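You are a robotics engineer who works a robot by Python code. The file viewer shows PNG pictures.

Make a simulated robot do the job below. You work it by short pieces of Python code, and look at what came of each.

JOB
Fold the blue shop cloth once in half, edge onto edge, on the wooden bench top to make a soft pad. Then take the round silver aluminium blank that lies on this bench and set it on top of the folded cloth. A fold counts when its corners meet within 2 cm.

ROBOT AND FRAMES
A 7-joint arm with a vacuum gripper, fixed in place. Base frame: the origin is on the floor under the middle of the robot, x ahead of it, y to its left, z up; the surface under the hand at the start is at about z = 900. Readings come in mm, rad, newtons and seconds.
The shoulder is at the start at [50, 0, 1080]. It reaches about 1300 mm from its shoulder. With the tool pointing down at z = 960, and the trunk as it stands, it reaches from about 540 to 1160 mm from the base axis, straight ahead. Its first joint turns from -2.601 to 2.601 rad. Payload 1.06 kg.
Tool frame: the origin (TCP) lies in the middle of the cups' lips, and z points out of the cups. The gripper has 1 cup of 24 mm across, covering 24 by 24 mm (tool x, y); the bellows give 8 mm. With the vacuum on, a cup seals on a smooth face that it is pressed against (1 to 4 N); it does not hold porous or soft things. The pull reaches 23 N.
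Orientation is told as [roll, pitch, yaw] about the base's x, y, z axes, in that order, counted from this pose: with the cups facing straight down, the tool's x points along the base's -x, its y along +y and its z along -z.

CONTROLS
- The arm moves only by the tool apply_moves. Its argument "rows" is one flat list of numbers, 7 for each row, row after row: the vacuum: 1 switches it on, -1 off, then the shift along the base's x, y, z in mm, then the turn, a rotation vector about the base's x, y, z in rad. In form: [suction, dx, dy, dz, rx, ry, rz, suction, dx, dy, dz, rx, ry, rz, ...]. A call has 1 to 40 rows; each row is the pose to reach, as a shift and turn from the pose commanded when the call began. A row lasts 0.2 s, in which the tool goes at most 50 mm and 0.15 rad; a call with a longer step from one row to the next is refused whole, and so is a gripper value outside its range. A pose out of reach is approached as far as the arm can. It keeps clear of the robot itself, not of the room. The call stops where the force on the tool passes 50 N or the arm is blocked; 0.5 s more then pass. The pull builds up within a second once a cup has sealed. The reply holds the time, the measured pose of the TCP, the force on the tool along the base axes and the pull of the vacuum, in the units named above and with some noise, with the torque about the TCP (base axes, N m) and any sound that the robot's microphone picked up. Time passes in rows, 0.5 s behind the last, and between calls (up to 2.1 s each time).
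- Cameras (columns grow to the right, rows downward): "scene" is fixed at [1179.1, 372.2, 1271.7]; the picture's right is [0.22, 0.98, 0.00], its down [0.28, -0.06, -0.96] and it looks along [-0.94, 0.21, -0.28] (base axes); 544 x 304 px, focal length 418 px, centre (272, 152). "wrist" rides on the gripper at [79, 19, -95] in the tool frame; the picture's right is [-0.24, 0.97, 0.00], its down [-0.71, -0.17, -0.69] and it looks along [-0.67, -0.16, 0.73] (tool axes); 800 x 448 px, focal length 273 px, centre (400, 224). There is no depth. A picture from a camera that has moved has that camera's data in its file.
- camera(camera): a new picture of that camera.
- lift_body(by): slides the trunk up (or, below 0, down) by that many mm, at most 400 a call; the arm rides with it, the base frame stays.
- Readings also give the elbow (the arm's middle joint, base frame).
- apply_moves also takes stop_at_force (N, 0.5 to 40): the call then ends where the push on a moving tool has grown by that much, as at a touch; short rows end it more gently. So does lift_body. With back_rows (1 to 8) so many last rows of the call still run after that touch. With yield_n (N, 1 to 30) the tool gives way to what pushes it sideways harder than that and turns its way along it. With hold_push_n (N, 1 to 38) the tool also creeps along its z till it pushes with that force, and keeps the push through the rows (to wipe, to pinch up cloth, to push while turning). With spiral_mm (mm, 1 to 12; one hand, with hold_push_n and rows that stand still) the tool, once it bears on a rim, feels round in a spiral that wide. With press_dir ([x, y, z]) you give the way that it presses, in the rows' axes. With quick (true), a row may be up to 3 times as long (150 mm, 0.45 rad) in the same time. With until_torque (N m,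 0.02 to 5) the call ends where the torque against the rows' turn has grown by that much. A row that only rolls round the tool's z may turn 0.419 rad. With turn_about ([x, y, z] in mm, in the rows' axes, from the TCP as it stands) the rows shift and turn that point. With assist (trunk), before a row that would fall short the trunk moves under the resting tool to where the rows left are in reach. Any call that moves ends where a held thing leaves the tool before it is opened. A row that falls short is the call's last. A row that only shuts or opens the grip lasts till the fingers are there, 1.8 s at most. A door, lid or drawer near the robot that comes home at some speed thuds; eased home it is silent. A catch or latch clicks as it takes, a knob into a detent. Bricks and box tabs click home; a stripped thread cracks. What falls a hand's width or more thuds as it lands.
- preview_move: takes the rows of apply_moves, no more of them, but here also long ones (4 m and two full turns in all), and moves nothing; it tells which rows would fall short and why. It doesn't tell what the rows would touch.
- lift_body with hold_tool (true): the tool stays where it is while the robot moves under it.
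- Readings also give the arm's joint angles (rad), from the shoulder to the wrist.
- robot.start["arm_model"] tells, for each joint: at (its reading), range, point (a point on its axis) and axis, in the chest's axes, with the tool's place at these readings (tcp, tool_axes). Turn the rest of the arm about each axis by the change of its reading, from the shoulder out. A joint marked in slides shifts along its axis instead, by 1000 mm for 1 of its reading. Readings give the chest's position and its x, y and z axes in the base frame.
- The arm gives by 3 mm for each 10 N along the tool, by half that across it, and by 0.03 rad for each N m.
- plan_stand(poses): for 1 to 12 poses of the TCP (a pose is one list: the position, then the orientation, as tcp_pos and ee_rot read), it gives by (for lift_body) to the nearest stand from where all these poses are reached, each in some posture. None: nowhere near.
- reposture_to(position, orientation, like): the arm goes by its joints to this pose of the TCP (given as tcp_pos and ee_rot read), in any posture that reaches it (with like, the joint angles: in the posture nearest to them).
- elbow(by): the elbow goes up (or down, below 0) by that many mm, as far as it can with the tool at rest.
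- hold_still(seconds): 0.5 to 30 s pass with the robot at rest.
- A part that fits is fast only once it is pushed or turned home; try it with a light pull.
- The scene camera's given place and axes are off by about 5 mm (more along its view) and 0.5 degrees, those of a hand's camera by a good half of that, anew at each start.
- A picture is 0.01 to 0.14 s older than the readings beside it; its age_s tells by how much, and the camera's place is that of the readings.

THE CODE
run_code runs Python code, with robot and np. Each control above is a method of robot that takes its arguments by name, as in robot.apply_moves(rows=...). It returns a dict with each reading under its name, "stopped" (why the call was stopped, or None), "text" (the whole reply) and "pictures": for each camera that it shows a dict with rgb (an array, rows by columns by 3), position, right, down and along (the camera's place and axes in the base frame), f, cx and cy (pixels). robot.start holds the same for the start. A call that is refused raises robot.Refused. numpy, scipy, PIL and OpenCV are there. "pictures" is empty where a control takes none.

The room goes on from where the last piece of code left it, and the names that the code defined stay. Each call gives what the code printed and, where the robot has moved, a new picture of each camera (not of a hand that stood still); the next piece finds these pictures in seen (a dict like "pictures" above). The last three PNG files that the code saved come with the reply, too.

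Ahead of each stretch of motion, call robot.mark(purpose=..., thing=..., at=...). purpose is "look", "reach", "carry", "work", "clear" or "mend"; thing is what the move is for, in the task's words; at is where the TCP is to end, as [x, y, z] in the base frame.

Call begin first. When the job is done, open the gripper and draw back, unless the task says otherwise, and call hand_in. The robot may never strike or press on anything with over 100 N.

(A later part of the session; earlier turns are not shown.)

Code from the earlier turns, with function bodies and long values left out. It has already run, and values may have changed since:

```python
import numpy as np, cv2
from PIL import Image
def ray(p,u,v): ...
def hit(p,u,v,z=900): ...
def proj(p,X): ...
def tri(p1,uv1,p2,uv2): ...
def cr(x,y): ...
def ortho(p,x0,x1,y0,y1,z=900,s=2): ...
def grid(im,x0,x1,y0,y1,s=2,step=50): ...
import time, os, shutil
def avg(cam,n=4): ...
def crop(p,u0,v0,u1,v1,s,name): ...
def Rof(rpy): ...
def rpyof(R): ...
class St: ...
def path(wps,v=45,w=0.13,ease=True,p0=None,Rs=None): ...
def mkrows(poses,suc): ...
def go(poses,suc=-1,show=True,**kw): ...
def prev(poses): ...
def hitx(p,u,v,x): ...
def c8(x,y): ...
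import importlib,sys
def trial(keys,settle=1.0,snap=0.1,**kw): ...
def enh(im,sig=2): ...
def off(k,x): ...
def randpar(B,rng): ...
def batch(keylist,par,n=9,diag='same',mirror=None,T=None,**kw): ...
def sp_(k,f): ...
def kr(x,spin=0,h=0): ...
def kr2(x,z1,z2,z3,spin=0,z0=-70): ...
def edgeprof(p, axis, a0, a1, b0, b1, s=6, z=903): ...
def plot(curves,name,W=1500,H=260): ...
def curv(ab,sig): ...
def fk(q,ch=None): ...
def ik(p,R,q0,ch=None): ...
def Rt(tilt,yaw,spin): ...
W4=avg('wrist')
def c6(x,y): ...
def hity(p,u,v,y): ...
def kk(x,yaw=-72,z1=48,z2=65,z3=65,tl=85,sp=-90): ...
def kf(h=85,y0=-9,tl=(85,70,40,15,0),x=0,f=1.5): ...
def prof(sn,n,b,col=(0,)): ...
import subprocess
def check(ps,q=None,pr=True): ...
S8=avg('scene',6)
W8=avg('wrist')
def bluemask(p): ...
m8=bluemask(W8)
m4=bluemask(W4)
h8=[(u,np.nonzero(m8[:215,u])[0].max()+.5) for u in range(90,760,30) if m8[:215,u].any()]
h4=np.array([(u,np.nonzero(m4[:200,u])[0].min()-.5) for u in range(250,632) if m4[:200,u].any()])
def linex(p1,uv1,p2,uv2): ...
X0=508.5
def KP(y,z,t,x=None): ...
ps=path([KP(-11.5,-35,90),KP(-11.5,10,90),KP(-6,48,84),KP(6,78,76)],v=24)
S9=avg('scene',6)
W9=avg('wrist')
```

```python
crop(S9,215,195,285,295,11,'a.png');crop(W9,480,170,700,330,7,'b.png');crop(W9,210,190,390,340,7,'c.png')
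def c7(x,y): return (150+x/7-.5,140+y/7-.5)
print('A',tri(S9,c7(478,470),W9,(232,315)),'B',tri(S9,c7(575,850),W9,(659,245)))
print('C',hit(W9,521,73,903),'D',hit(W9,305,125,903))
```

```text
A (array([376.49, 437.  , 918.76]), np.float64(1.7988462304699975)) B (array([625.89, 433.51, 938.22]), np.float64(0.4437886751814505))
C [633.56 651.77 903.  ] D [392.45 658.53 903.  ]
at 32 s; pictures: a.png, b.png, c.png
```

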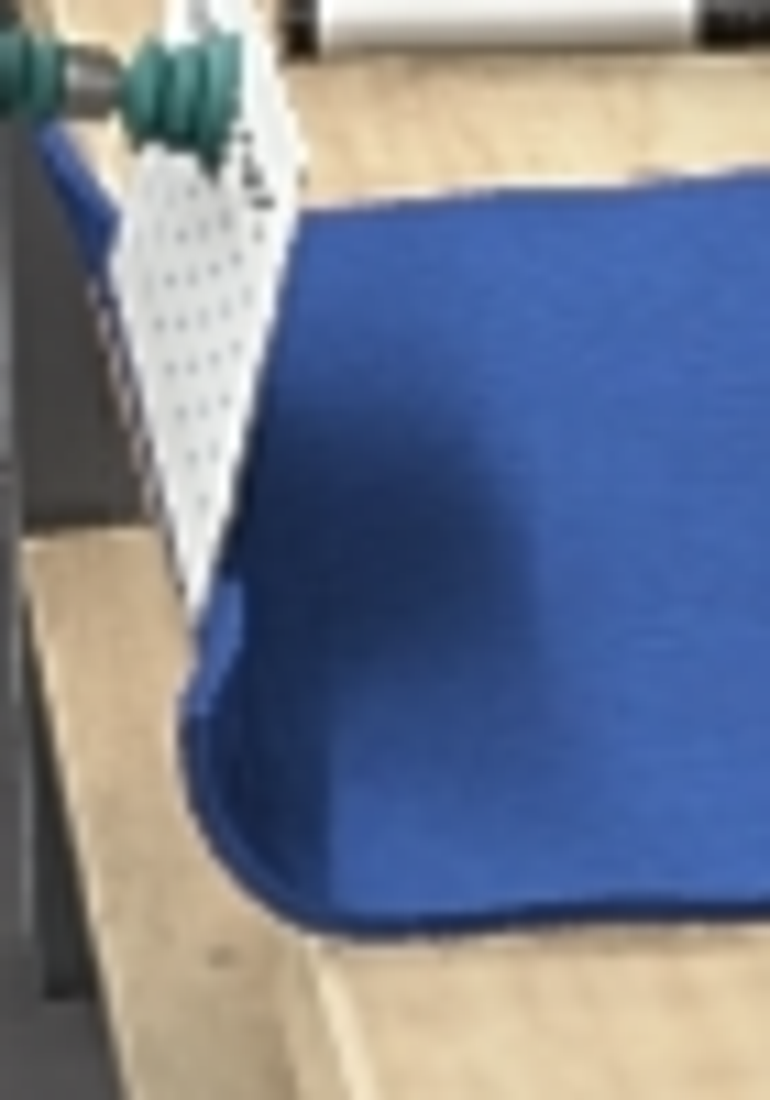

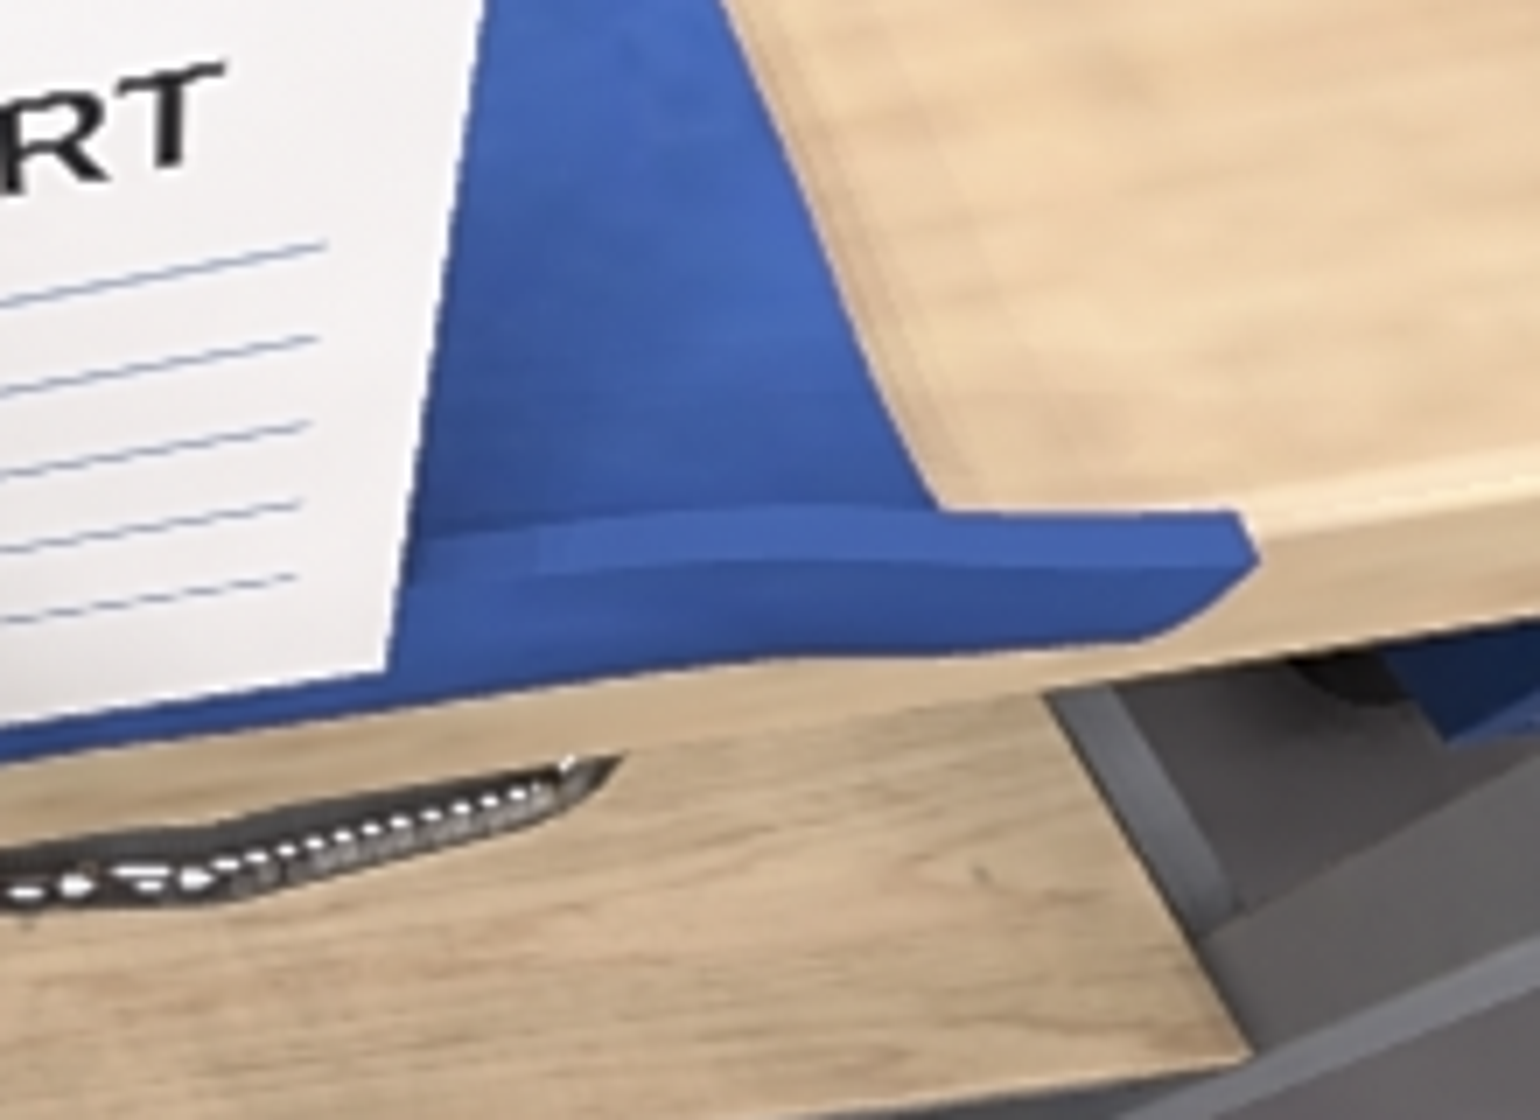

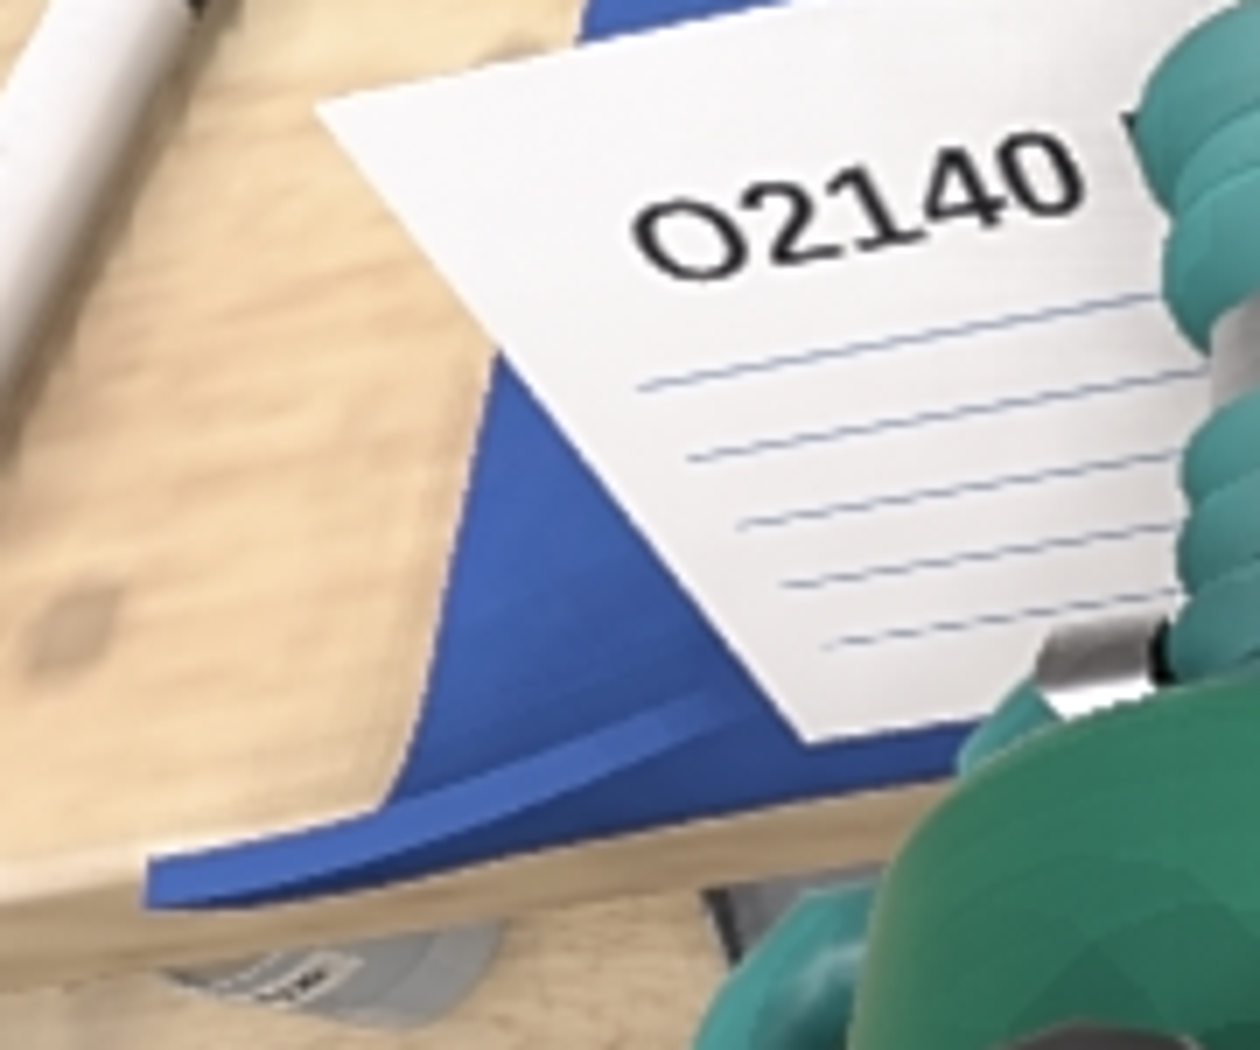

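```python
print('A',hitx(W9,231.5,315.5,389),'B',hitx(W9,657.5,246,626))
for uv in ((540,250),(590,246),(310,292),(280,302)):
    print(uv,[hity(W9,*uv,y) for y in (438,443)])
for q in [(200,705),(195,750),(215,820),(265,885),(320,917),(380,922),(500,915)]: print(hitx(S9,215+q[0]/11-.5-2.5,195+q[1]/11-.5+2.5,628))
s=open('bsim.py').read()
card=r'''
            if card is not None:
                xb,xt,hw,rc=card;xl=(R.transpose(2,1,0)[:,:,None,:]*(x-p.T[:,None,:])[None]).sum(1);xl[2]-=F(0.5);xf=xl.reshape(3,-1)
                lo=np.array([xb,-hw,0],F)[:,None];hi=np.array([xt,hw,0],F)[:,None]
                if it%8==0:
                    CA[:,ck]=0;CA[:,ck]=ca
                    dv_=xf-np.clip(xf,lo,hi);dvn=np.sqrt((dv_*dv_).sum(0));kv=np.nonzero(dvn<rc+6)[0];dvn=dvn.reshape(N,B)
                    S0=np.array([[xt,-hw,0],[xb,-hw,0],[xb,-hw,0],[xb,hw,0]],F).T;SU=np.array([[0,1,0],[0,1,0],[1,0,0],[1,0,0]],F).T;SL=np.array([2*hw,2*hw,xt-xb,xt-xb],F)
                    ei,eb_=np.nonzero(np.minimum(dvn[ea],dvn[eb])<0.75*c.h+6);es=np.repeat(np.arange(4),len(ei));ei=np.tile(ei,4);eb_=np.tile(eb_,4)
                    def edges():
                        A=xf[:,ea[ei]*B+eb_]-S0[:,es];dd=xf[:,eb[ei]*B+eb_]-S0[:,es]-A;u=SU[:,es];Ap=A-u*(A*u).sum(0);dp=dd-u*(dd*u).sum(0)
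                        t=-(Ap*dp).sum(0)/((dp*dp).sum(0)+F(1e-3));tc=np.clip(t,0,1);P=A+dd*tc;sg=(P*u).sum(0);sc_=np.clip(sg,0,SL[es])
                        return P-u*sc_,tc,(t==tc)&(sg==sc_)
                    dv_,_,_=edges();m=(dv_*dv_).sum(0)<(rc+6)**2;ei=ei[m];eb_=eb_[m];es=es[m]
                    CO=np.array([[xt,-hw,0],[xt,hw,0],[xb,-hw,0],[xb,hw,0]],F).T;cen=xl[:,c.T].mean(2)
                    cc_,ti,tb=np.nonzero(((cen[:,None]-CO[:,:,None,None])**2).sum(0)<(0.75*c.h+6)**2);tv=c.T[ti].T*B+tb
                    nk_=np.r_[kv,N*B+(es*len(ea)+ei)*B+eb_,(N+4*len(ea))*B+(cc_*len(c.T)+ti)*B+tb];ca=CA[:,nk_].copy();CA[:,ck]=0;ck=nk_
                    cvi=np.concatenate([np.stack([kv,kv,kv]),np.stack([ea[ei]*B+eb_,eb[ei]*B+eb_,eb[ei]*B+eb_]),tv],1);cb_=cvi[0]%B
                if len(ck):
                    q1=xf[:,kv];d1=q1-np.clip(q1,lo,hi);w1=np.zeros((3,len(kv)),F);w1[0]=1
                    d2,t2,ok2=edges();w2=np.stack([1-t2,t2,0*t2])
                    A=xf[:,tv[0]];e1=xf[:,tv[1]]-A;e2=xf[:,tv[2]]-A;r_=CO[:,cc_]-A;a11=(e1*e1).sum(0);a12=(e1*e2).sum(0);a22=(e2*e2).sum(0);b1=(r_*e1).sum(0);b2=(r_*e2).sum(0);de=a11*a22-a12*a12+F(1e-3)
                    u1=(a22*b1-a12*b2)/de;u2=(a11*b2-a12*b1)/de;d3=e1*u1+e2*u2-r_;w3=np.stack([1-u1-u2,u1,u2]);ok3=w3.min(0)>=0
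                    dv_=np.concatenate([d1,d2,d3],1);w_=np.concatenate([w1,w2,w3],1);ok=np.concatenate([np.ones(len(kv),bool),ok2,ok3])
                    dist=np.sqrt((dv_*dv_).sum(0))+F(1e-5);pen=F(rc)-dist;act=ok&(pen>0);ca[:,~act]=0;j=np.nonzero(act)[0]
                    if len(j):
                        w_=w_[:,j];vj=cvi[:,j];bj=cb_[j];Rk=R[bj].transpose(1,2,0);nr=(Rk*(dv_[:,j]/dist[j])[None]).sum(1);q=(xf[:,vj]*w_).sum(1)
                        V=(v.reshape(3,-1)[:,vj]*w_).sum(1)-vp[bj].T-(dR[bj].transpose(1,2,0)*q[None]).sum(1)
                        kk=F(3e5)/np.maximum(np.bincount(vj.ravel(),w_.ravel(),N*B)[vj].max(0).astype(F),F(1.2))
                        fn=np.maximum(kk*(pen[j]-F(7e-4)*(V*nr).sum(0)),0);ca[:,j],ft=fric(ca[:,j],nr,fn,V,mk[bj],kk*F(0.6),dt);Fo=ft+nr*fn
                        for a in range(3):f[a]+=np.bincount(vj.ravel(),(w_*Fo[a]).ravel(),N*B).reshape(N,B).astype(F)
'''
s=s.replace("            if snap and it%int(snap/dt)==0:snaps",card[1:]+"            if snap and it%int(snap/dt)==0:snaps")
s=s.replace("bar=None,x0=None):","bar=None,x0=None,card=None):").replace("    ea,eb=c.e.T;","    mk=g('mu_k',.5);CA=np.zeros((3,(N+4*len(c.e)+4*len(c.T))*B),F);ck=np.zeros(0,int);ca=np.zeros((3,0),F)\n    ea,eb=c.e.T;")
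open('bsim.py','w').write(s)
s=open('opt.py').read().replace("snap=kw.get('snap'))","snap=kw.get('snap'),card=kw.get('card'))").replace("    if kw.get('snap')","    out['x']=x\n    if kw.get('snap')");open('opt.py','w').write(s)
sys.path.insert(0,'.')
for m in ('csim','bsim','opt'): sys.modules.pop(m,None)
import csim,bsim,opt
CD=(-57,20,63.5,2.5)
real1=[(0,0,-12,-48,90,0,-90),(0.2,0,-11.5,-25,90,0,-90),(0.4,0,-11.5,-1,90,0,-90),(0.6,0,-10.5,22,88,0,-90),(0.8,0,-6.5,45,84,0,-90),(1.0,0,0.5,67,79,0,-90),(1.2,0,6,79,76,0,-90),(1.6,0,6,79.5,76,0,-90)]
mk=np.tile([.3,.5,.8,1.1],3);kb=np.repeat([.4,.8,1.4],4)
ims=[]
for n in (9,11,13):
    o=opt.evalset(([(34,real1)],n,'same',12,1,dict(bar=None,card=CD,snap=0.12,par=dict(mu_k=mk,kb=kb,line=np.zeros(12),over=np.zeros(12),dx=np.zeros(12),damp=np.full(12,3.),hd=np.full(12,.008),mu_t=np.full(12,.5)))))
    X=o['x'].reshape(3,n,n,-1);print(n);print(np.vstack([X[1:,n//2,0],X[1:,0,0],X[1:,-1,0],X[1,0,-1]]).round())
    ims.append(np.hstack([prof(o['sn'],n,b)[:,:400] for b in (1,5,6,7,9)]))
Image.fromarray(np.vstack(ims)).save('f5.png')
```

```text
A [389.   432.44 932.78] B [626.   433.44 936.81]
(540, 250) [array([572.2 , 438.  , 943.82]), array([575.98, 443.  , 932.53])]
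(590, 246) [array([597.  , 438.  , 938.93]), array([602.87, 443.  , 927.23])]
(310, 292) [array([443.6 , 438.  , 936.83]), array([436.59, 443.  , 924.95])]
(280, 302) [array([418.6 , 438.  , 928.55]), array([409.5 , 443.  , 915.98])]
[628.   431.29 939.59]
[628.   430.42 932.8 ]
[628.   432.84 921.63]
[628.   439.44 910.53]
[628.   446.95 904.4 ]
[628.   455.31 902.4 ]
[628.   472.24 901.07]
9
[[-11. -10.  26.  26.  -3.  26.  26.  26.  -3.  -4.  -4.  -3.]
 [-28. -28.   1.   1.  31.   1.   1.   1.  31.  31.  31.  31.]
 [-12. -10.  26.  24. -16.  26.  25.  25. -17. -17. -17. -15.]
 [-28. -28.   1.   1.  29.   1.   1.   1.  29.  28.  29.  31.]
 [ -6.  -5.  26.  27. -12.  26.  27.  27.  -9. -10. -11.  -5.]
 [-29. -29.   1.   1.  30.   1.   1.   1.  31.  31.  31.  31.]
 [206. 208. 206. 204. 206. 206. 205. 205. 206. 206. 206. 200.]]
11
[[ -6.  14.  14.   1.  -5.  -5.   2.  51.  -4.  -2.  -1.   0.]
 [ 25.   1.   1.  45.  25.  25.  43.   1.  27.  38.  42.  45.]
 [-18.  14.  14.  -5. -19. -18.  -7.  50. -20. -17. -14. -12.]
 [ 24.   1.   1.  44.  24.  24.  41.   1.  23.  29.  35.  38.]
 [-29.  -6.  14. -27. -10. -10.  -2.  53.  -9.  -6.  -7.  -4.]
 [-11. -18.   1.  14.  25.  25.  41.   1.  30.  41.  42.  45.]
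 [206. 206. 206. 197. 206. 206. 203. 194. 206. 206. 206. 204.]]
13
[[-18. -20.  37.  30.  -3.  -2.   1.  -0.  -2.  -2.  -2.   0.]
 [-30. -29.   1.   1.  35.  37.  39.  39.  38.  39.  41.  44.]
 [-20. -23.  36.  31. -20. -17. -12. -12. -20. -20. -19. -15.]
 [-26. -24.   1.   1.  27.  30.  34.  37.  29.  29.  29.  41.]
 [-14. -10.  37.  28.  -9. -10.  -9. -10.  -8.  -8.  -7.  -4.]
 [-36. -37.   1.   1.  35.  36.  37.  37.  38.  40.  43.  44.]
 [205. 205. 196. 191. 206. 206. 206. 200. 206. 206. 206. 197.]]
at 32 s; pictures: f5.png
```

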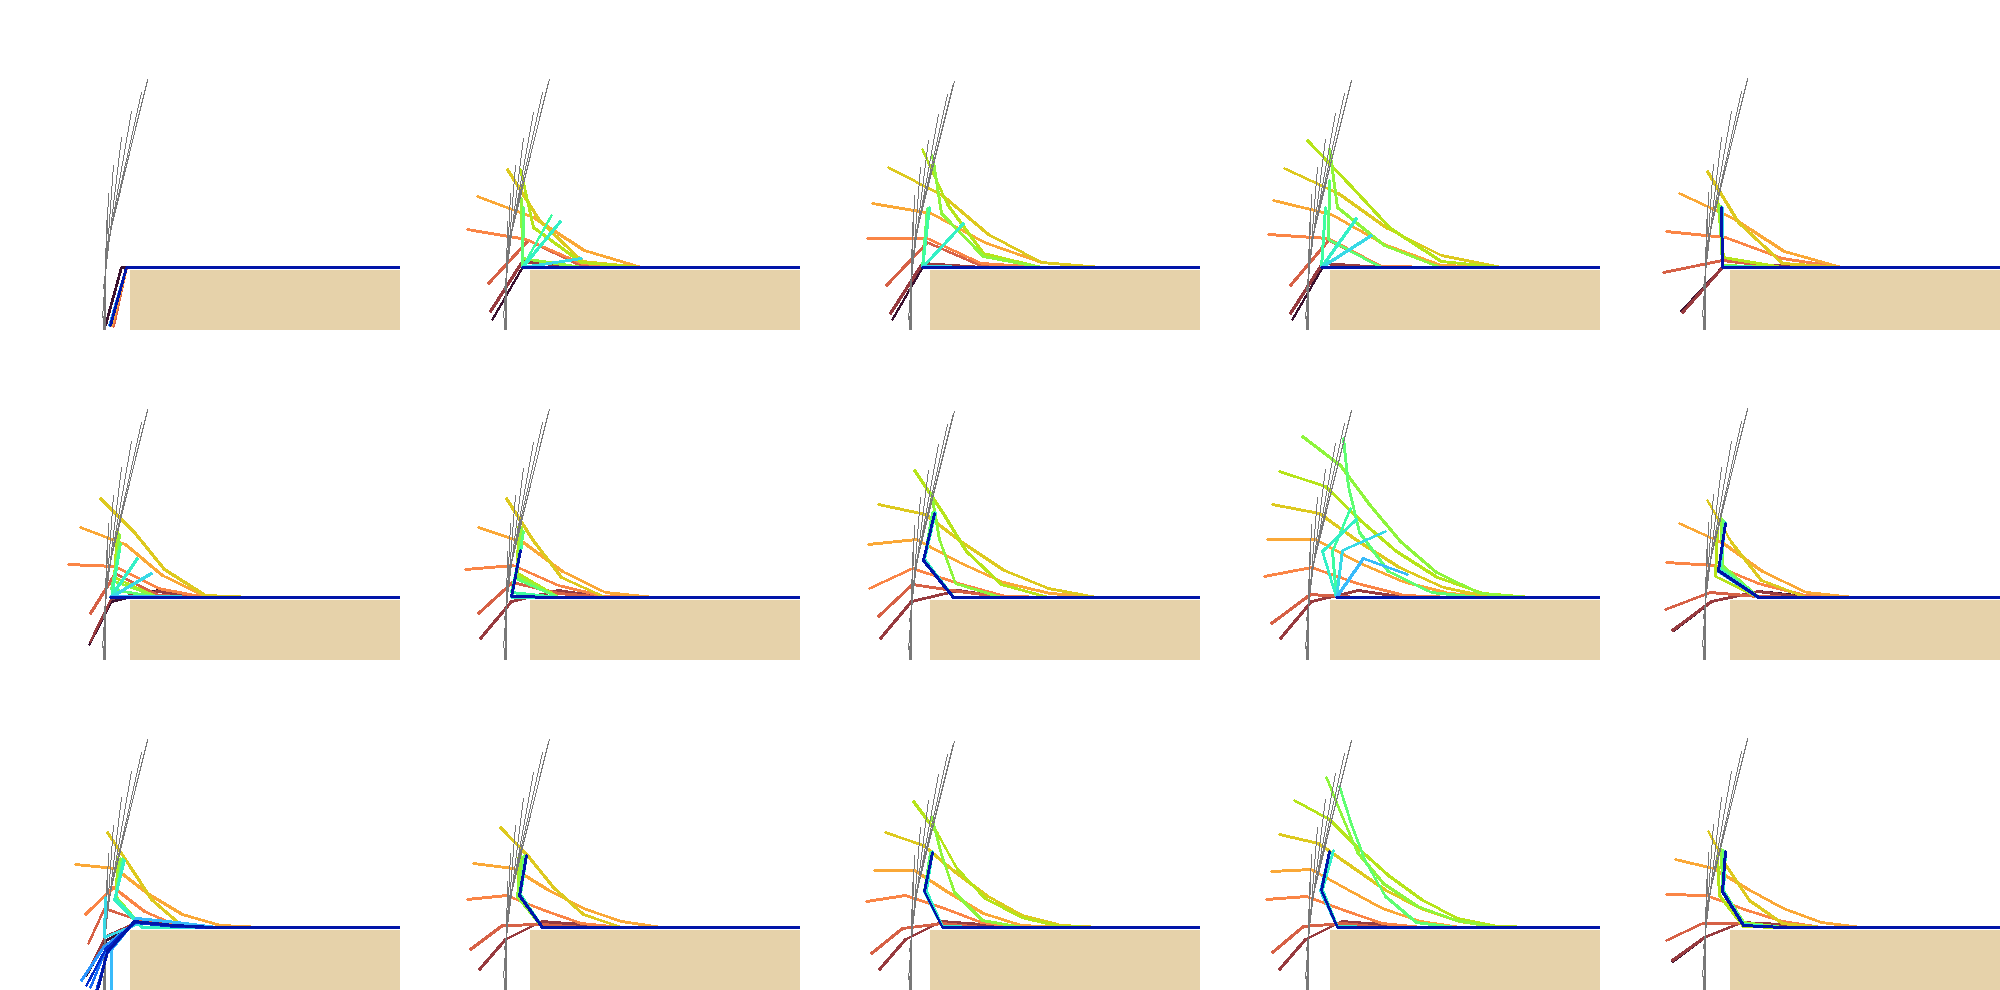

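```python
s=open('opt.py').read()
s=s.replace("KB={9:(.75,1.6),10:(.5,1.4),11:(.5,1.3),13:(.8,1.7)}","KB={9:(1.1,1.8),10:(.7,1.4),11:(.7,1.4),12:(.7,1.4),13:(.65,1.4)}").replace("mu_b=u(.4,1.1),","mu_b=u(.4,1.1),mu_k=u(.35,1.0),").replace("over=u(-3,3)","over=u(-2,2)").replace("hd=u(.004,.011 if n==13 else .025)","hd=u(.004,.011 if n>=12 else .02)")
open('opt.py','w').write(s)
src=r'''
import opt,pickle,sys
from multiprocessing import Pool
if __name__=='__main__':
    jobs=pickle.load(open('jobs.pk','rb'))
    with Pool(2) as p: pickle.dump(p.map(opt.evalset,jobs,1),open('res.pk','wb'))
'''
open('par.py','w').write(src)
import pickle
def pmap(jobs):
    pickle.dump(jobs,open('jobs.pk','wb'));o=subprocess.run([sys.executable,'par.py'],capture_output=True,text=True)
    if o.returncode: print(o.stderr[-2000:])
    return pickle.load(open('res.pk','rb'))
def kc(over,h,tl=(80,65,40,10,-5),y0=-6,f=1.4,yf=0):
    yc=120-over+yf
    return sp_([(0,0,y0,-over-12,90,0,-90),(0.8,0,y0,10,90,0,-90),(1.3,0,6,max(h*.8,60),tl[0],0,-90),(1.8,0,yc-20,h,tl[1],0,-90),(2.3,0,yc+30,h*.85,tl[2],0,-90),(2.8,0,yc+70,h*.5,tl[3],0,-90),(3.2,0,yc+105,22,tl[4],0,-90)],f)
cands=[(o,kc(o,h)) for o in (42,48,54,60) for h in (60,75)]
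t0=time.time();R=pmap([(cands,n,'same',8,3,dict(bar=None,card=CD,snap=0.14)) for n in (13,11)]);print(time.time()-t0)
for o in R: print(np.c_[o['dirty'],o['ey']].round().astype(int),o['par']['mu_k'],o['par']['kb'])
sys.path.insert(0,'.');import csim,bsim,opt
o=R[0];Image.fromarray(np.vstack([np.hstack([prof(o['sn'],13,c*8+b) for b in (0,1,2)]) for c in (1,3,5,7)])).save('f6.png')
```

```text
30.51038384437561
[[ 18  24   2   1   2   1  24  24  10  13 119 120  79 120 110  16]
 [ 17  30   1  26  22   1  26  22  -1  69 119 111 102 120  63   2]
 [  2  46  23  67   3   1  24   6  40 -11 -40   4   0 -40   1   0]
 [  2   1  22  71   2  22  24   6  80  39 -40   1  -1 -40   1   0]
 [ 19  89  23  79  13  26  19   1  -6  26  -5  19 -30   2   1  80]
 [ 18  77  22  69  18  34  19  23  -7 -16  -7  10 -41  26   1 103]
 [  4  85   1 102   1  26  19   3   1  -1 -41  65   0   2   0 -40]
 [  2  10   1  97  19  28  20   2   0  -7 -40  28  27   2   1 -40]] [0.91 0.67 0.57 0.37 0.96 0.49 0.68 0.81] [1.02 1.08 0.87 0.71 1.19 0.81 0.78 1.35]
[[  0   1   1  49   1   1   0  23 144 144 144 150  96 143 144  75]
 [  1   1   1   1   1   1   1   1 144 144 144 144  96 144 144  96]
 [  1   1   2  77  24   1   0  27  48  -1  96  48  21  96  96  74]
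 [  1   3   1  74   1   1   1   0  48  48  96  86  48  96  96  96]
 [  4   5   1  66   1   2   0  11 -38 -45 -48  11 -48 -48   0 -43]
 [  5   1  21  48   1   1   0   2 -31 -48 -47 -41 -48 -48 -48   0]
 [ 16  33   1  69   3   4   1   1 -25 -44 -48  -5 -48 -48 -48   0]
 [  2   1   1  48   1   1   2   0   0 -48 -48 -41 -48 -48 -48   0]] [0.91 0.67 0.57 0.37 0.96 0.49 0.68 0.81] [1.05 1.11 0.91 0.76 1.21 0.86 0.82 1.35]
at 32 s; pictures: f6.png
```

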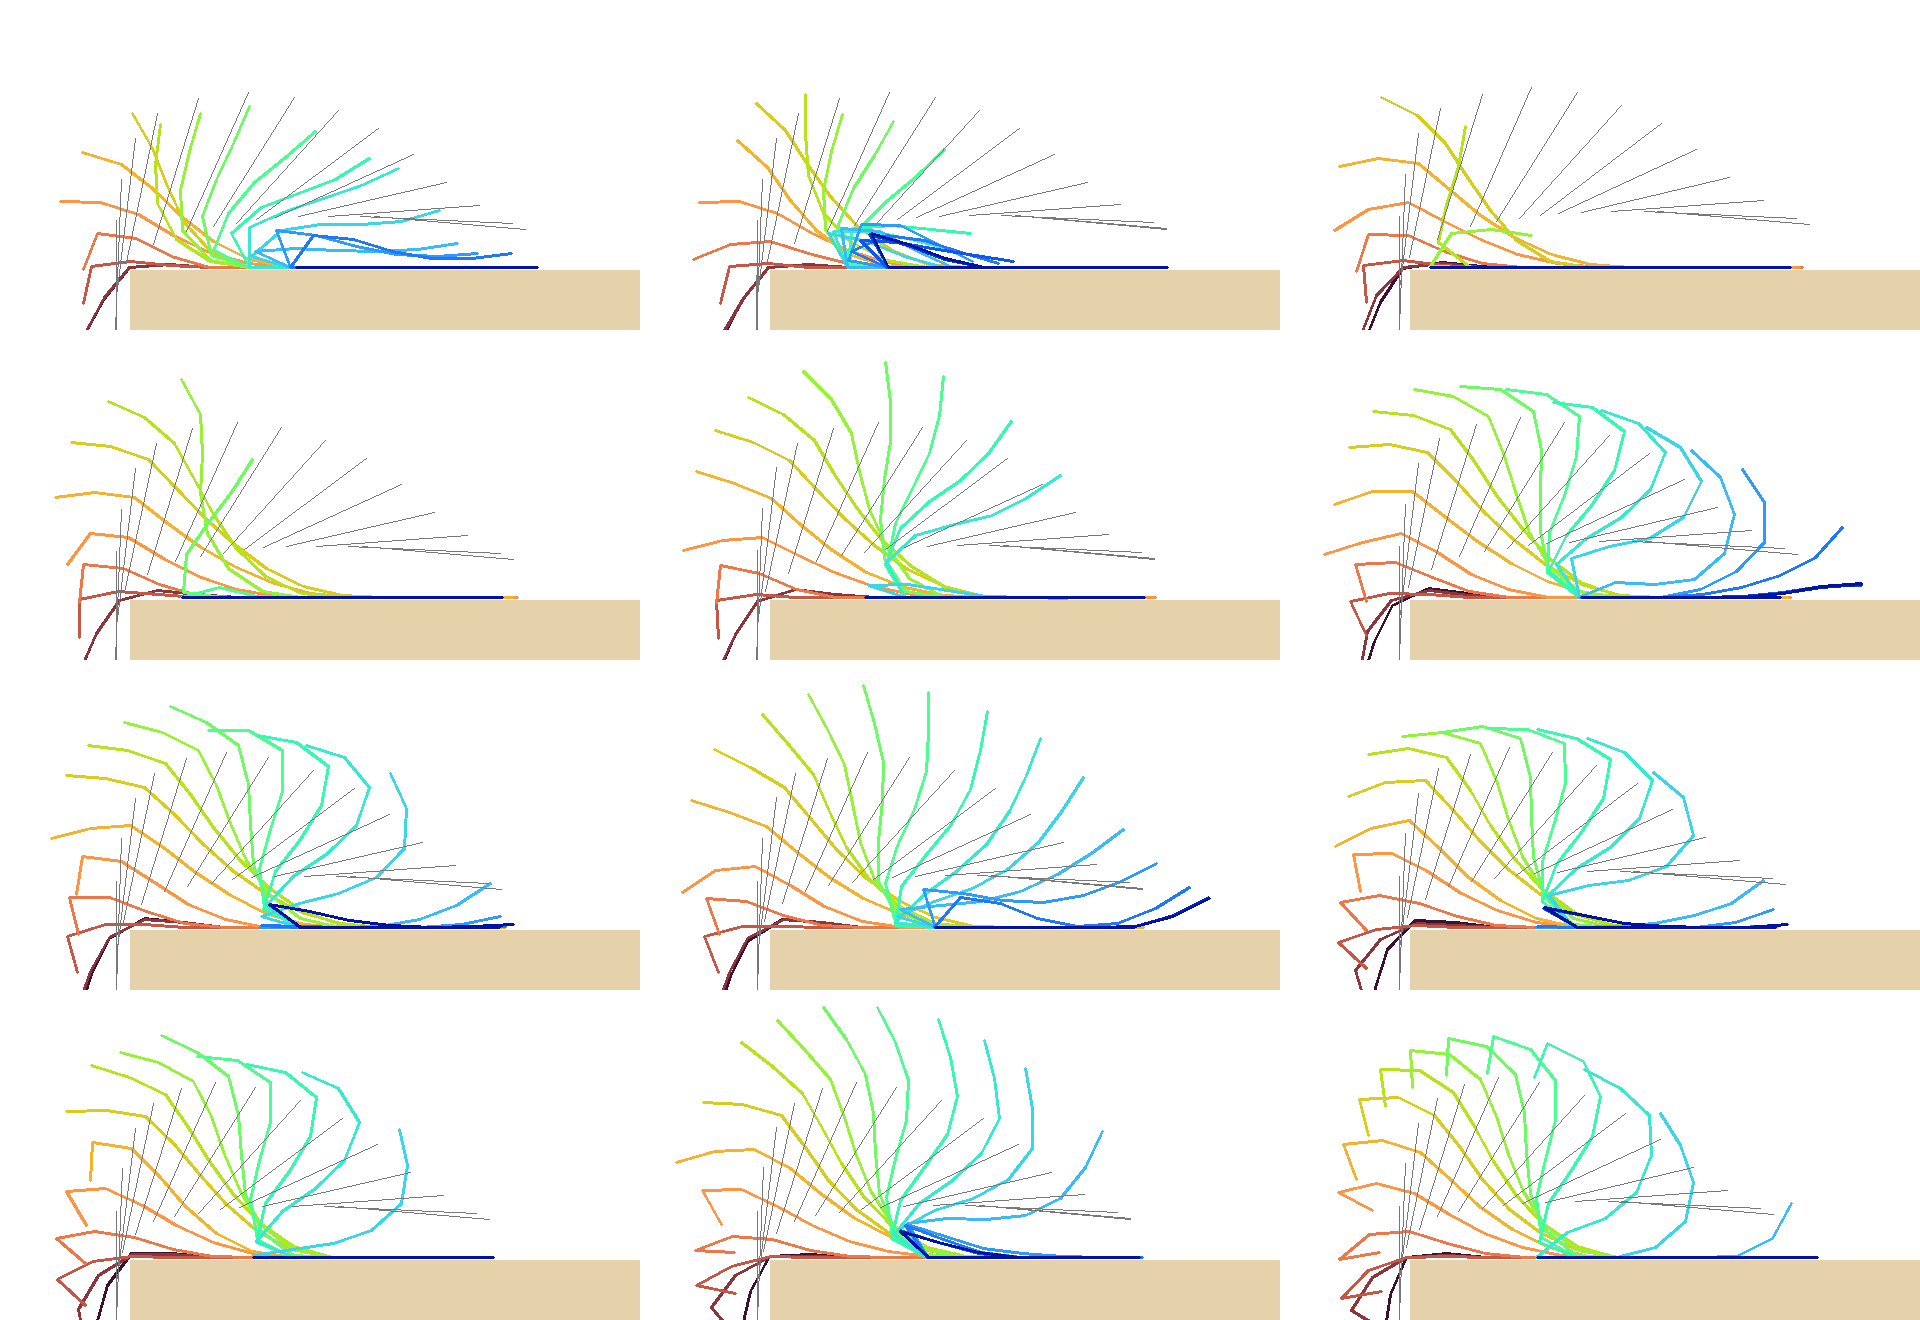

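```python
src=r'''
import opt,bsim,numpy as np,pickle,sys,time
from multiprocessing import Pool
CD=(-57,20,63.5,2.5)
def keys(v):
    ov,y1,z1,t1,y2,z2,t2,y3,z3,t3,y4,z4,t4,y5,f=v
    f=np.clip(f,0.9,1.7)
    K=[(0,0,-6,-ov-14,90,0,-90),(0.7,0,-6,5,90,0,-90),(1.3,0,y1,z1,t1,0,-90),(1.8,0,y2,z2,t2,0,-90),(2.3,0,y3,z3,t3,0,-90),(2.8,0,y4,z4,t4,0,-90),(3.2,0,y5,z4+10,max(t4-20,-15),0,-90),(3.6,0,y5,z4+50,max(t4-20,-15),0,-90)]
    return [(k[0]/f,*k[1:]) for k in K]
def clearc(k):
    P,R=bsim.traj(k,k[-1][0]);L=np.array([(x,0,1.) for x in np.linspace(-57,20,12)]);X=P[:,None]+np.einsum('tab,kb->tka',R,L)
    w=np.linalg.norm(np.diff(R,axis=0),axis=(1,2)).max()/1.414/0.02
    return min(np.maximum(-X[...,1],X[...,2]-4).min(),opt.clear(P,R).min()) if w<2.1 else -1
if __name__=='__main__':
    try:S=pickle.load(open('cem2.pk','rb'))
    except Exception:S=dict(m=np.array([54,4,62,82,44,70,66,92,60,42,130,40,15,160,1.3]),s=np.array([5,7,7,7,10,8,10,10,9,12,10,9,12,12,.2]),g=0)
    t0=time.time()
    with Pool(2) as pool:
        while time.time()-t0<float(sys.argv[1]):
            rng=np.random.default_rng(S['g']);V=[S['m']]
            while len(V)<16:
                v=S['m']+S['s']*rng.normal(size=15)
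                if clearc(keys(v))>3.5:V.append(v)
            c=[(v[0],keys(v)) for v in V];kw=dict(bar=None,card=CD);g=S['g']
            jobs=[(c,13,'same',8,g*10,kw),(c,13,'alt',4,g*10+1,kw),(c,11,('same','alt')[g%2],6,g*10+2,kw)]
            R=pool.map(opt.evalset,jobs,1);cost=np.hstack([o['cost'] for o in R]).mean(1);V=np.array(V)
            o=np.argsort(cost)[:6];w=np.log(6.5)-np.log(np.arange(1,7));w/=w.sum()
            S['s']=np.sqrt(0.85*S['s']**2+0.15*(w@(V[o]-S['m'])**2));S['m']=S['m']+0.7*(w@V[o]-S['m']);S['g']+=1
            print(g,'%.2f %.2f'%(cost[0],cost.min()),[(int((r['dirty'][0]<18).sum()),int((r['cor'][0]<18).sum())) for r in R],S['m'].round(1).tolist(),int(time.time()-t0),flush=True)
            pickle.dump(S,open('cem2.pk','wb'))
'''
open('cem2.py','w').write(src)
o=subprocess.run([sys.executable,'cem2.py','220'],capture_output=True,text=True);print(o.stdout,o.stderr[-1500:])
```

```text
0 0.78 0.61 [(2, 1), (2, 2), (5, 3)] [55.9, 4.5, 65.7, 75.5, 43.8, 72.0, 65.5, 90.0, 62.3, 39.2, 133.7, 34.8, 13.3, 159.2, 1.3] 77
1 0.63 0.58 [(5, 3), (2, 2), (6, 0)] [56.4, 5.7, 63.7, 70.7, 45.9, 70.7, 65.5, 93.0, 58.9, 40.7, 137.3, 34.1, 10.5, 162.7, 1.3] 157
2 0.80 0.65 [(2, 1), (2, 0), (6, 1)] [56.5, 5.3, 64.7, 71.4, 46.9, 70.7, 60.9, 91.3, 53.7, 34.9, 134.7, 38.3, 15.2, 155.7, 1.4] 241
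at 32 s; pictures: none, as the robot has not moved
```

```python
o=subprocess.run([sys.executable,'cem2.py','220'],capture_output=True,text=True);print(o.stdout,o.stderr[-1500:])
```

```text
3 0.77 0.57 [(3, 2), (4, 1), (4, 0)] [56.2, 4.0, 63.8, 71.1, 46.5, 72.0, 58.1, 86.6, 55.0, 30.7, 132.7, 41.8, 11.3, 160.4, 1.3] 93
4 0.88 0.77 [(0, 0), (3, 1), (5, 3)] [54.9, 0.0, 64.4, 72.5, 43.6, 72.1, 59.5, 88.0, 50.7, 34.2, 127.2, 42.1, 9.0, 157.3, 1.2] 186
5 0.74 0.60 [(3, 2), (3, 1), (5, 1)] [57.5, 1.1, 59.2, 69.1, 45.6, 71.6, 53.1, 87.9, 48.5, 36.3, 122.2, 44.9, 12.6, 158.3, 1.2] 295
at 32 s; pictures: none, as the robot has not moved
```

```python
o=subprocess.run([sys.executable,'cem2.py','220'],capture_output=True,text=True);print(o.stdout,o.stderr[-1500:])
```

```text
6 0.72 0.62 [(1, 0), (4, 2), (5, 4)] [60.0, 1.7, 58.8, 71.0, 40.6, 72.4, 45.9, 87.3, 46.1, 32.3, 116.5, 46.7, 12.2, 160.4, 1.1] 97
7 0.73 0.54 [(2, 1), (3, 0), (6, 3)] [60.9, 2.0, 55.3, 64.6, 42.1, 70.4, 44.7, 87.1, 43.8, 27.7, 113.9, 42.5, 6.4, 163.9, 1.1] 206
8 0.62 0.46 [(2, 2), (3, 1), (6, 5)] [60.2, 4.9, 53.2, 63.1, 45.0, 71.4, 45.2, 89.1, 45.7, 23.0, 116.2, 36.2, 3.0, 162.3, 1.2] 318
at 32 s; pictures: none, as the robot has not moved
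```

```python
o=subprocess.run([sys.executable,'cem2.py','220'],capture_output=True,text=True); print(o.stdout,o.stderr[-1500:])
```

```text
9 0.39 0.37 [(4, 4), (4, 3), (6, 4)] [60.1, 6.8, 52.0, 61.1, 49.8, 71.0, 46.6, 87.5, 44.9, 22.2, 113.5, 39.6, 0.4, 157.8, 1.2] 89
10 0.39 0.21 [(6, 1), (4, 1), (6, 5)] [62.5, 5.5, 47.9, 63.5, 48.2, 68.5, 50.1, 84.6, 41.3, 20.8, 106.2, 33.1, -3.3, 155.8, 1.2] 168
11 0.49 0.28 [(6, 2), (4, 1), (4, 4)] [63.2, 5.3, 45.9, 61.2, 49.9, 69.3, 48.6, 85.9, 40.5, 17.9, 100.2, 28.5, -3.7, 152.8, 1.2] 248
 
at 32 s; pictures: none, as the robot has not moved
```

```python
sys.path.insert(0,'.');import csim,bsim,opt,cem2
v=pickle.load(open('cem2.pk','rb'))['m'];print(cem2.keys(v))
def var(v,**k):
    v=v.copy()
    for i,d in k.items(): v[int(i[1:])]+=d
    return v
Vs=[v,var(v,i0=6,i4=-6,i7=-6,i10=-6,i13=-6,i5=-6),var(v,i0=-5,i4=5,i7=5,i10=5,i13=5,i5=3),var(v,i13=10)]
c=[(u[0],cem2.keys(u)) for u in Vs]
R=pmap([(c,n,d,10,5,dict(bar=None,card=CD,snap=0.15)) for n,d in ((13,'same'),(13,'alt'),(11,'same'),(12,'same'))])
for o in R: print(np.c_[o['dirty'],o['ey']].round().astype(int))
print(R[0]['par']['mu_k'],R[0]['par']['kb'])
o=R[0];bs=np.argsort(-o['dirty'][0])[[0,1,2,8]];print(bs)
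Image.fromarray(np.vstack([bsim.film(13,'same',o['sn'][3:],b,7,views=((25,35),)) for b in bs]+[cv2.resize(np.hstack([prof(o['sn'],13,b) for b in bs]),(2100,270))])).save('f7.png')
```

```text
[(np.float64(0.0), 0, -6, np.float64(-77.20175471918094), 90, 0, -90), (np.float64(0.5795523711292065), 0, -6, 5, 90, 0, -90), (np.float64(1.0763115463828123), 0, np.float64(5.250652886282016), np.float64(45.856357994507945), np.float64(61.18323377037329), 0, -90), (np.float64(1.490277525760817), 0, np.float64(49.94956688685873), np.float64(69.28428923916034), np.float64(48.606882675914505), 0, -90), (np.float64(1.9042435051388216), 0, np.float64(85.93037532071408), np.float64(40.50511818117921), np.float64(17.915047530469), 0, -90), (np.float64(2.318209484516826), 0, np.float64(100.15935020482976), np.float64(28.467338646033337), np.float64(-3.6957408887735275), 0, -90), (np.float64(2.6493822680192305), 0, np.float64(152.83137303047437), np.float64(38.46733864603334), -15, 0, -90), (np.float64(2.980555051521634), 0, np.float64(152.83137303047437), np.float64(78.46733864603334), -15, 0, -90)]
[[  1   1   1  81   1   1   1   1   0   1 -40   0  -1  -5   0   1   0  40
    0   0]
 [  3   0 109 104   1   1   1   1   1   1 -40   0  49 -18   0 -39   0   0
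    0   0]
 [  1   2  25  85   1   1  17  21  77   1   0   0  19   2   0   0  71  17
   -2   0]
 [  1   1  78  80   1   1   1   1   0   1 -40   0  -6  -9   0   1   0  40
    0   0]]
[[  0   0  90  89   0  86  84   0   1   0 -40 -40   7   3 -40   2 -25   0
    0   0]
 [  0   1  93   1   1   1   1   1   2   0 -40 -41  27 -40 -40 -40   0 -40
    0 -40]
 [  0   0   1   6   0   0   0   0   0   0   0   0  40  60   0   0  40   0
   40   0]
 [  0   0  90  87   1  87   2   0   1   0 -40 -40   6  -1 -40  -4 -40   0
    0   0]]
[[  2   1   1   0   1   2   1   1   1   1   0   0   0   0   0   0   0   0
    0   0]
 [  4   5   0   1   1   1   1   1   0  77 176 178   0 -47 -48 -47 -48 -48
    0  52]
 [  1   2   0   2   2   1   0   1   0   1   0   0   0   0   0   0   0   0
    0   0]
 [  2   1   1   0   1   2   1   1   1   1   0   0   0   0   0   0   0   0
    0   0]]
[[ 78   1   1   1   1   1   2   1   0  80  53 -22 -21 -22 -22 -21  22  22
   22  78]
 [  0   0   1   0   0   2   0  15   1   1 -22 -22 -22 -22 -22 -21 -22 -11
  -22 -22]
 [  1   1  74  92   1   0   3   1   0   1 -22  22 -17   6  22 -21  22  22
   22  22]
 [ 79   1   1   1   1   2  25   1   0  80  53 -22 -21 -21 -22 -21  44  22
   22  77]]
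[0.77 0.84 0.49 0.6  0.95 0.9  0.35 0.61 0.43 0.7 ] [0.66 0.75 1.3  1.17 0.94 1.22 1.1  1.02 0.82 0.8 ]
[3 5 2 0]
at 32 s; pictures: none, as the robot has not moved
```

View /workdir/runs/start0/f7.png

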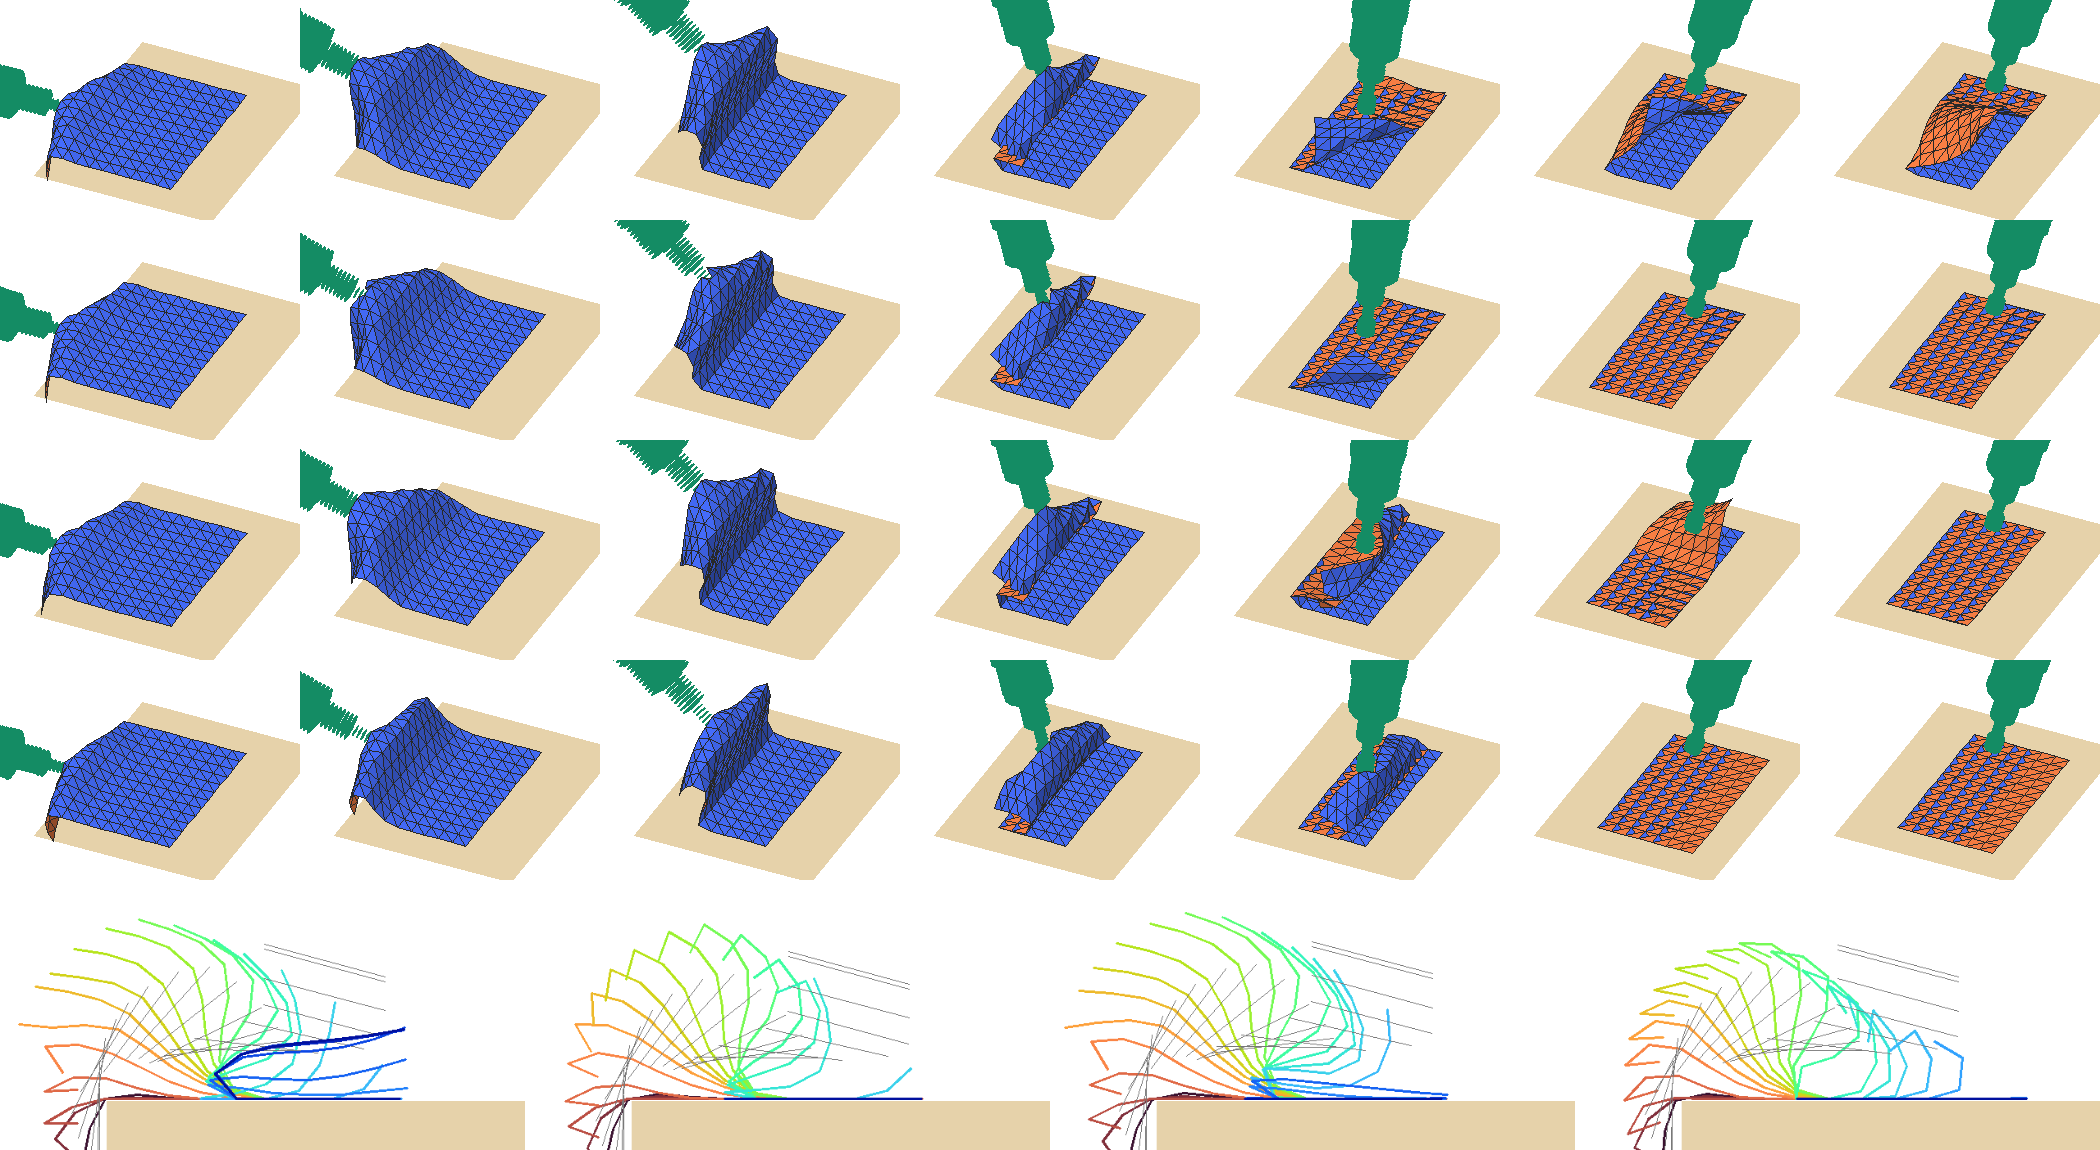

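```python
ps=path([KP(-12,88,63),KP(18,84,40),KP(58,52,15),KP(88,13,0)],v=45,w=0.145)
check(ps)
robot.mark(purpose='mend',thing='blue shop cloth',at=[508.5,535.5,904])
r=go(ps,suc=1)
```

```text
[508. 445. 982.] [-0.52  1.5   0.02  0.02  1.25 -1.04  1.67] card-bench 32 card-hem 50 tool-bench 66
[508. 436. 988.] [-0.52  1.55  0.02  0.02  1.07 -1.08  1.8 ] card-bench 49 card-hem 59 tool-bench 74
[508. 439. 988.] [-0.55  1.59  0.03  0.03  0.91 -1.12  1.92] card-bench 54 card-hem 63 tool-bench 74
[508. 450. 986.] [-0.59  1.63  0.03  0.03  0.75 -1.17  2.04] card-bench 53 card-hem 65 tool-bench 73
[508. 463. 985.] [-0.63  1.66  0.04  0.04  0.6  -1.23  2.14] card-bench 52 card-hem 68 tool-bench 72
[508. 474. 980.] [-0.67  1.67  0.05  0.05  0.47 -1.29  2.22] card-bench 51 card-hem 70 tool-bench 69
[508. 486. 971.] [-0.72  1.67  0.07  0.07  0.35 -1.36  2.29] card-bench 46 card-hem 67 tool-bench 61
[508. 498. 959.] [-0.76  1.67  0.08  0.08  0.24 -1.43  2.34] card-bench 40 card-hem 64 tool-bench 50
[508. 512. 945.] [-0.8   1.65  0.09  0.09  0.14 -1.51  2.39] card-bench 32 card-hem 62 tool-bench 37
[508. 527. 925.] [-0.84  1.62  0.11  0.11  0.04 -1.57  2.43] card-bench 20 card-hem 61 tool-bench 19
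[508. 535. 913.] [-0.86  1.61  0.11  0.11 -0.   -1.61  2.45] card-bench 12 card-hem 62 tool-bench 8
time_s: 34.5
tcp_pos: [509.2, 533.6, 914.0]
ee_rot: [0.0, 0.002, -1.587]
wrist_force: [0.4, -0.5, 0.8]
ft_torque: [0.05, 0.03, 0.0]
pull: 10.6
joint angles: [-0.86, 1.611, 0.112, 0.112, 0.0, -1.609, 2.45]
elbow: [441.8, 458.4, 1105.7]
joints allow a turn about the tool's z of: [0.524, -5.411]
trunk travel left (down, up): [-575.0, 135.0]
chest position: [-0.8, 0.2, 1080.2]
chest axes: [[1.0, 0.0, 0.0], [0.0, 1.0, -0.0001], [0.0, 0.0001, 1.0]]
at 34 s; pictures: scene, wrist
```

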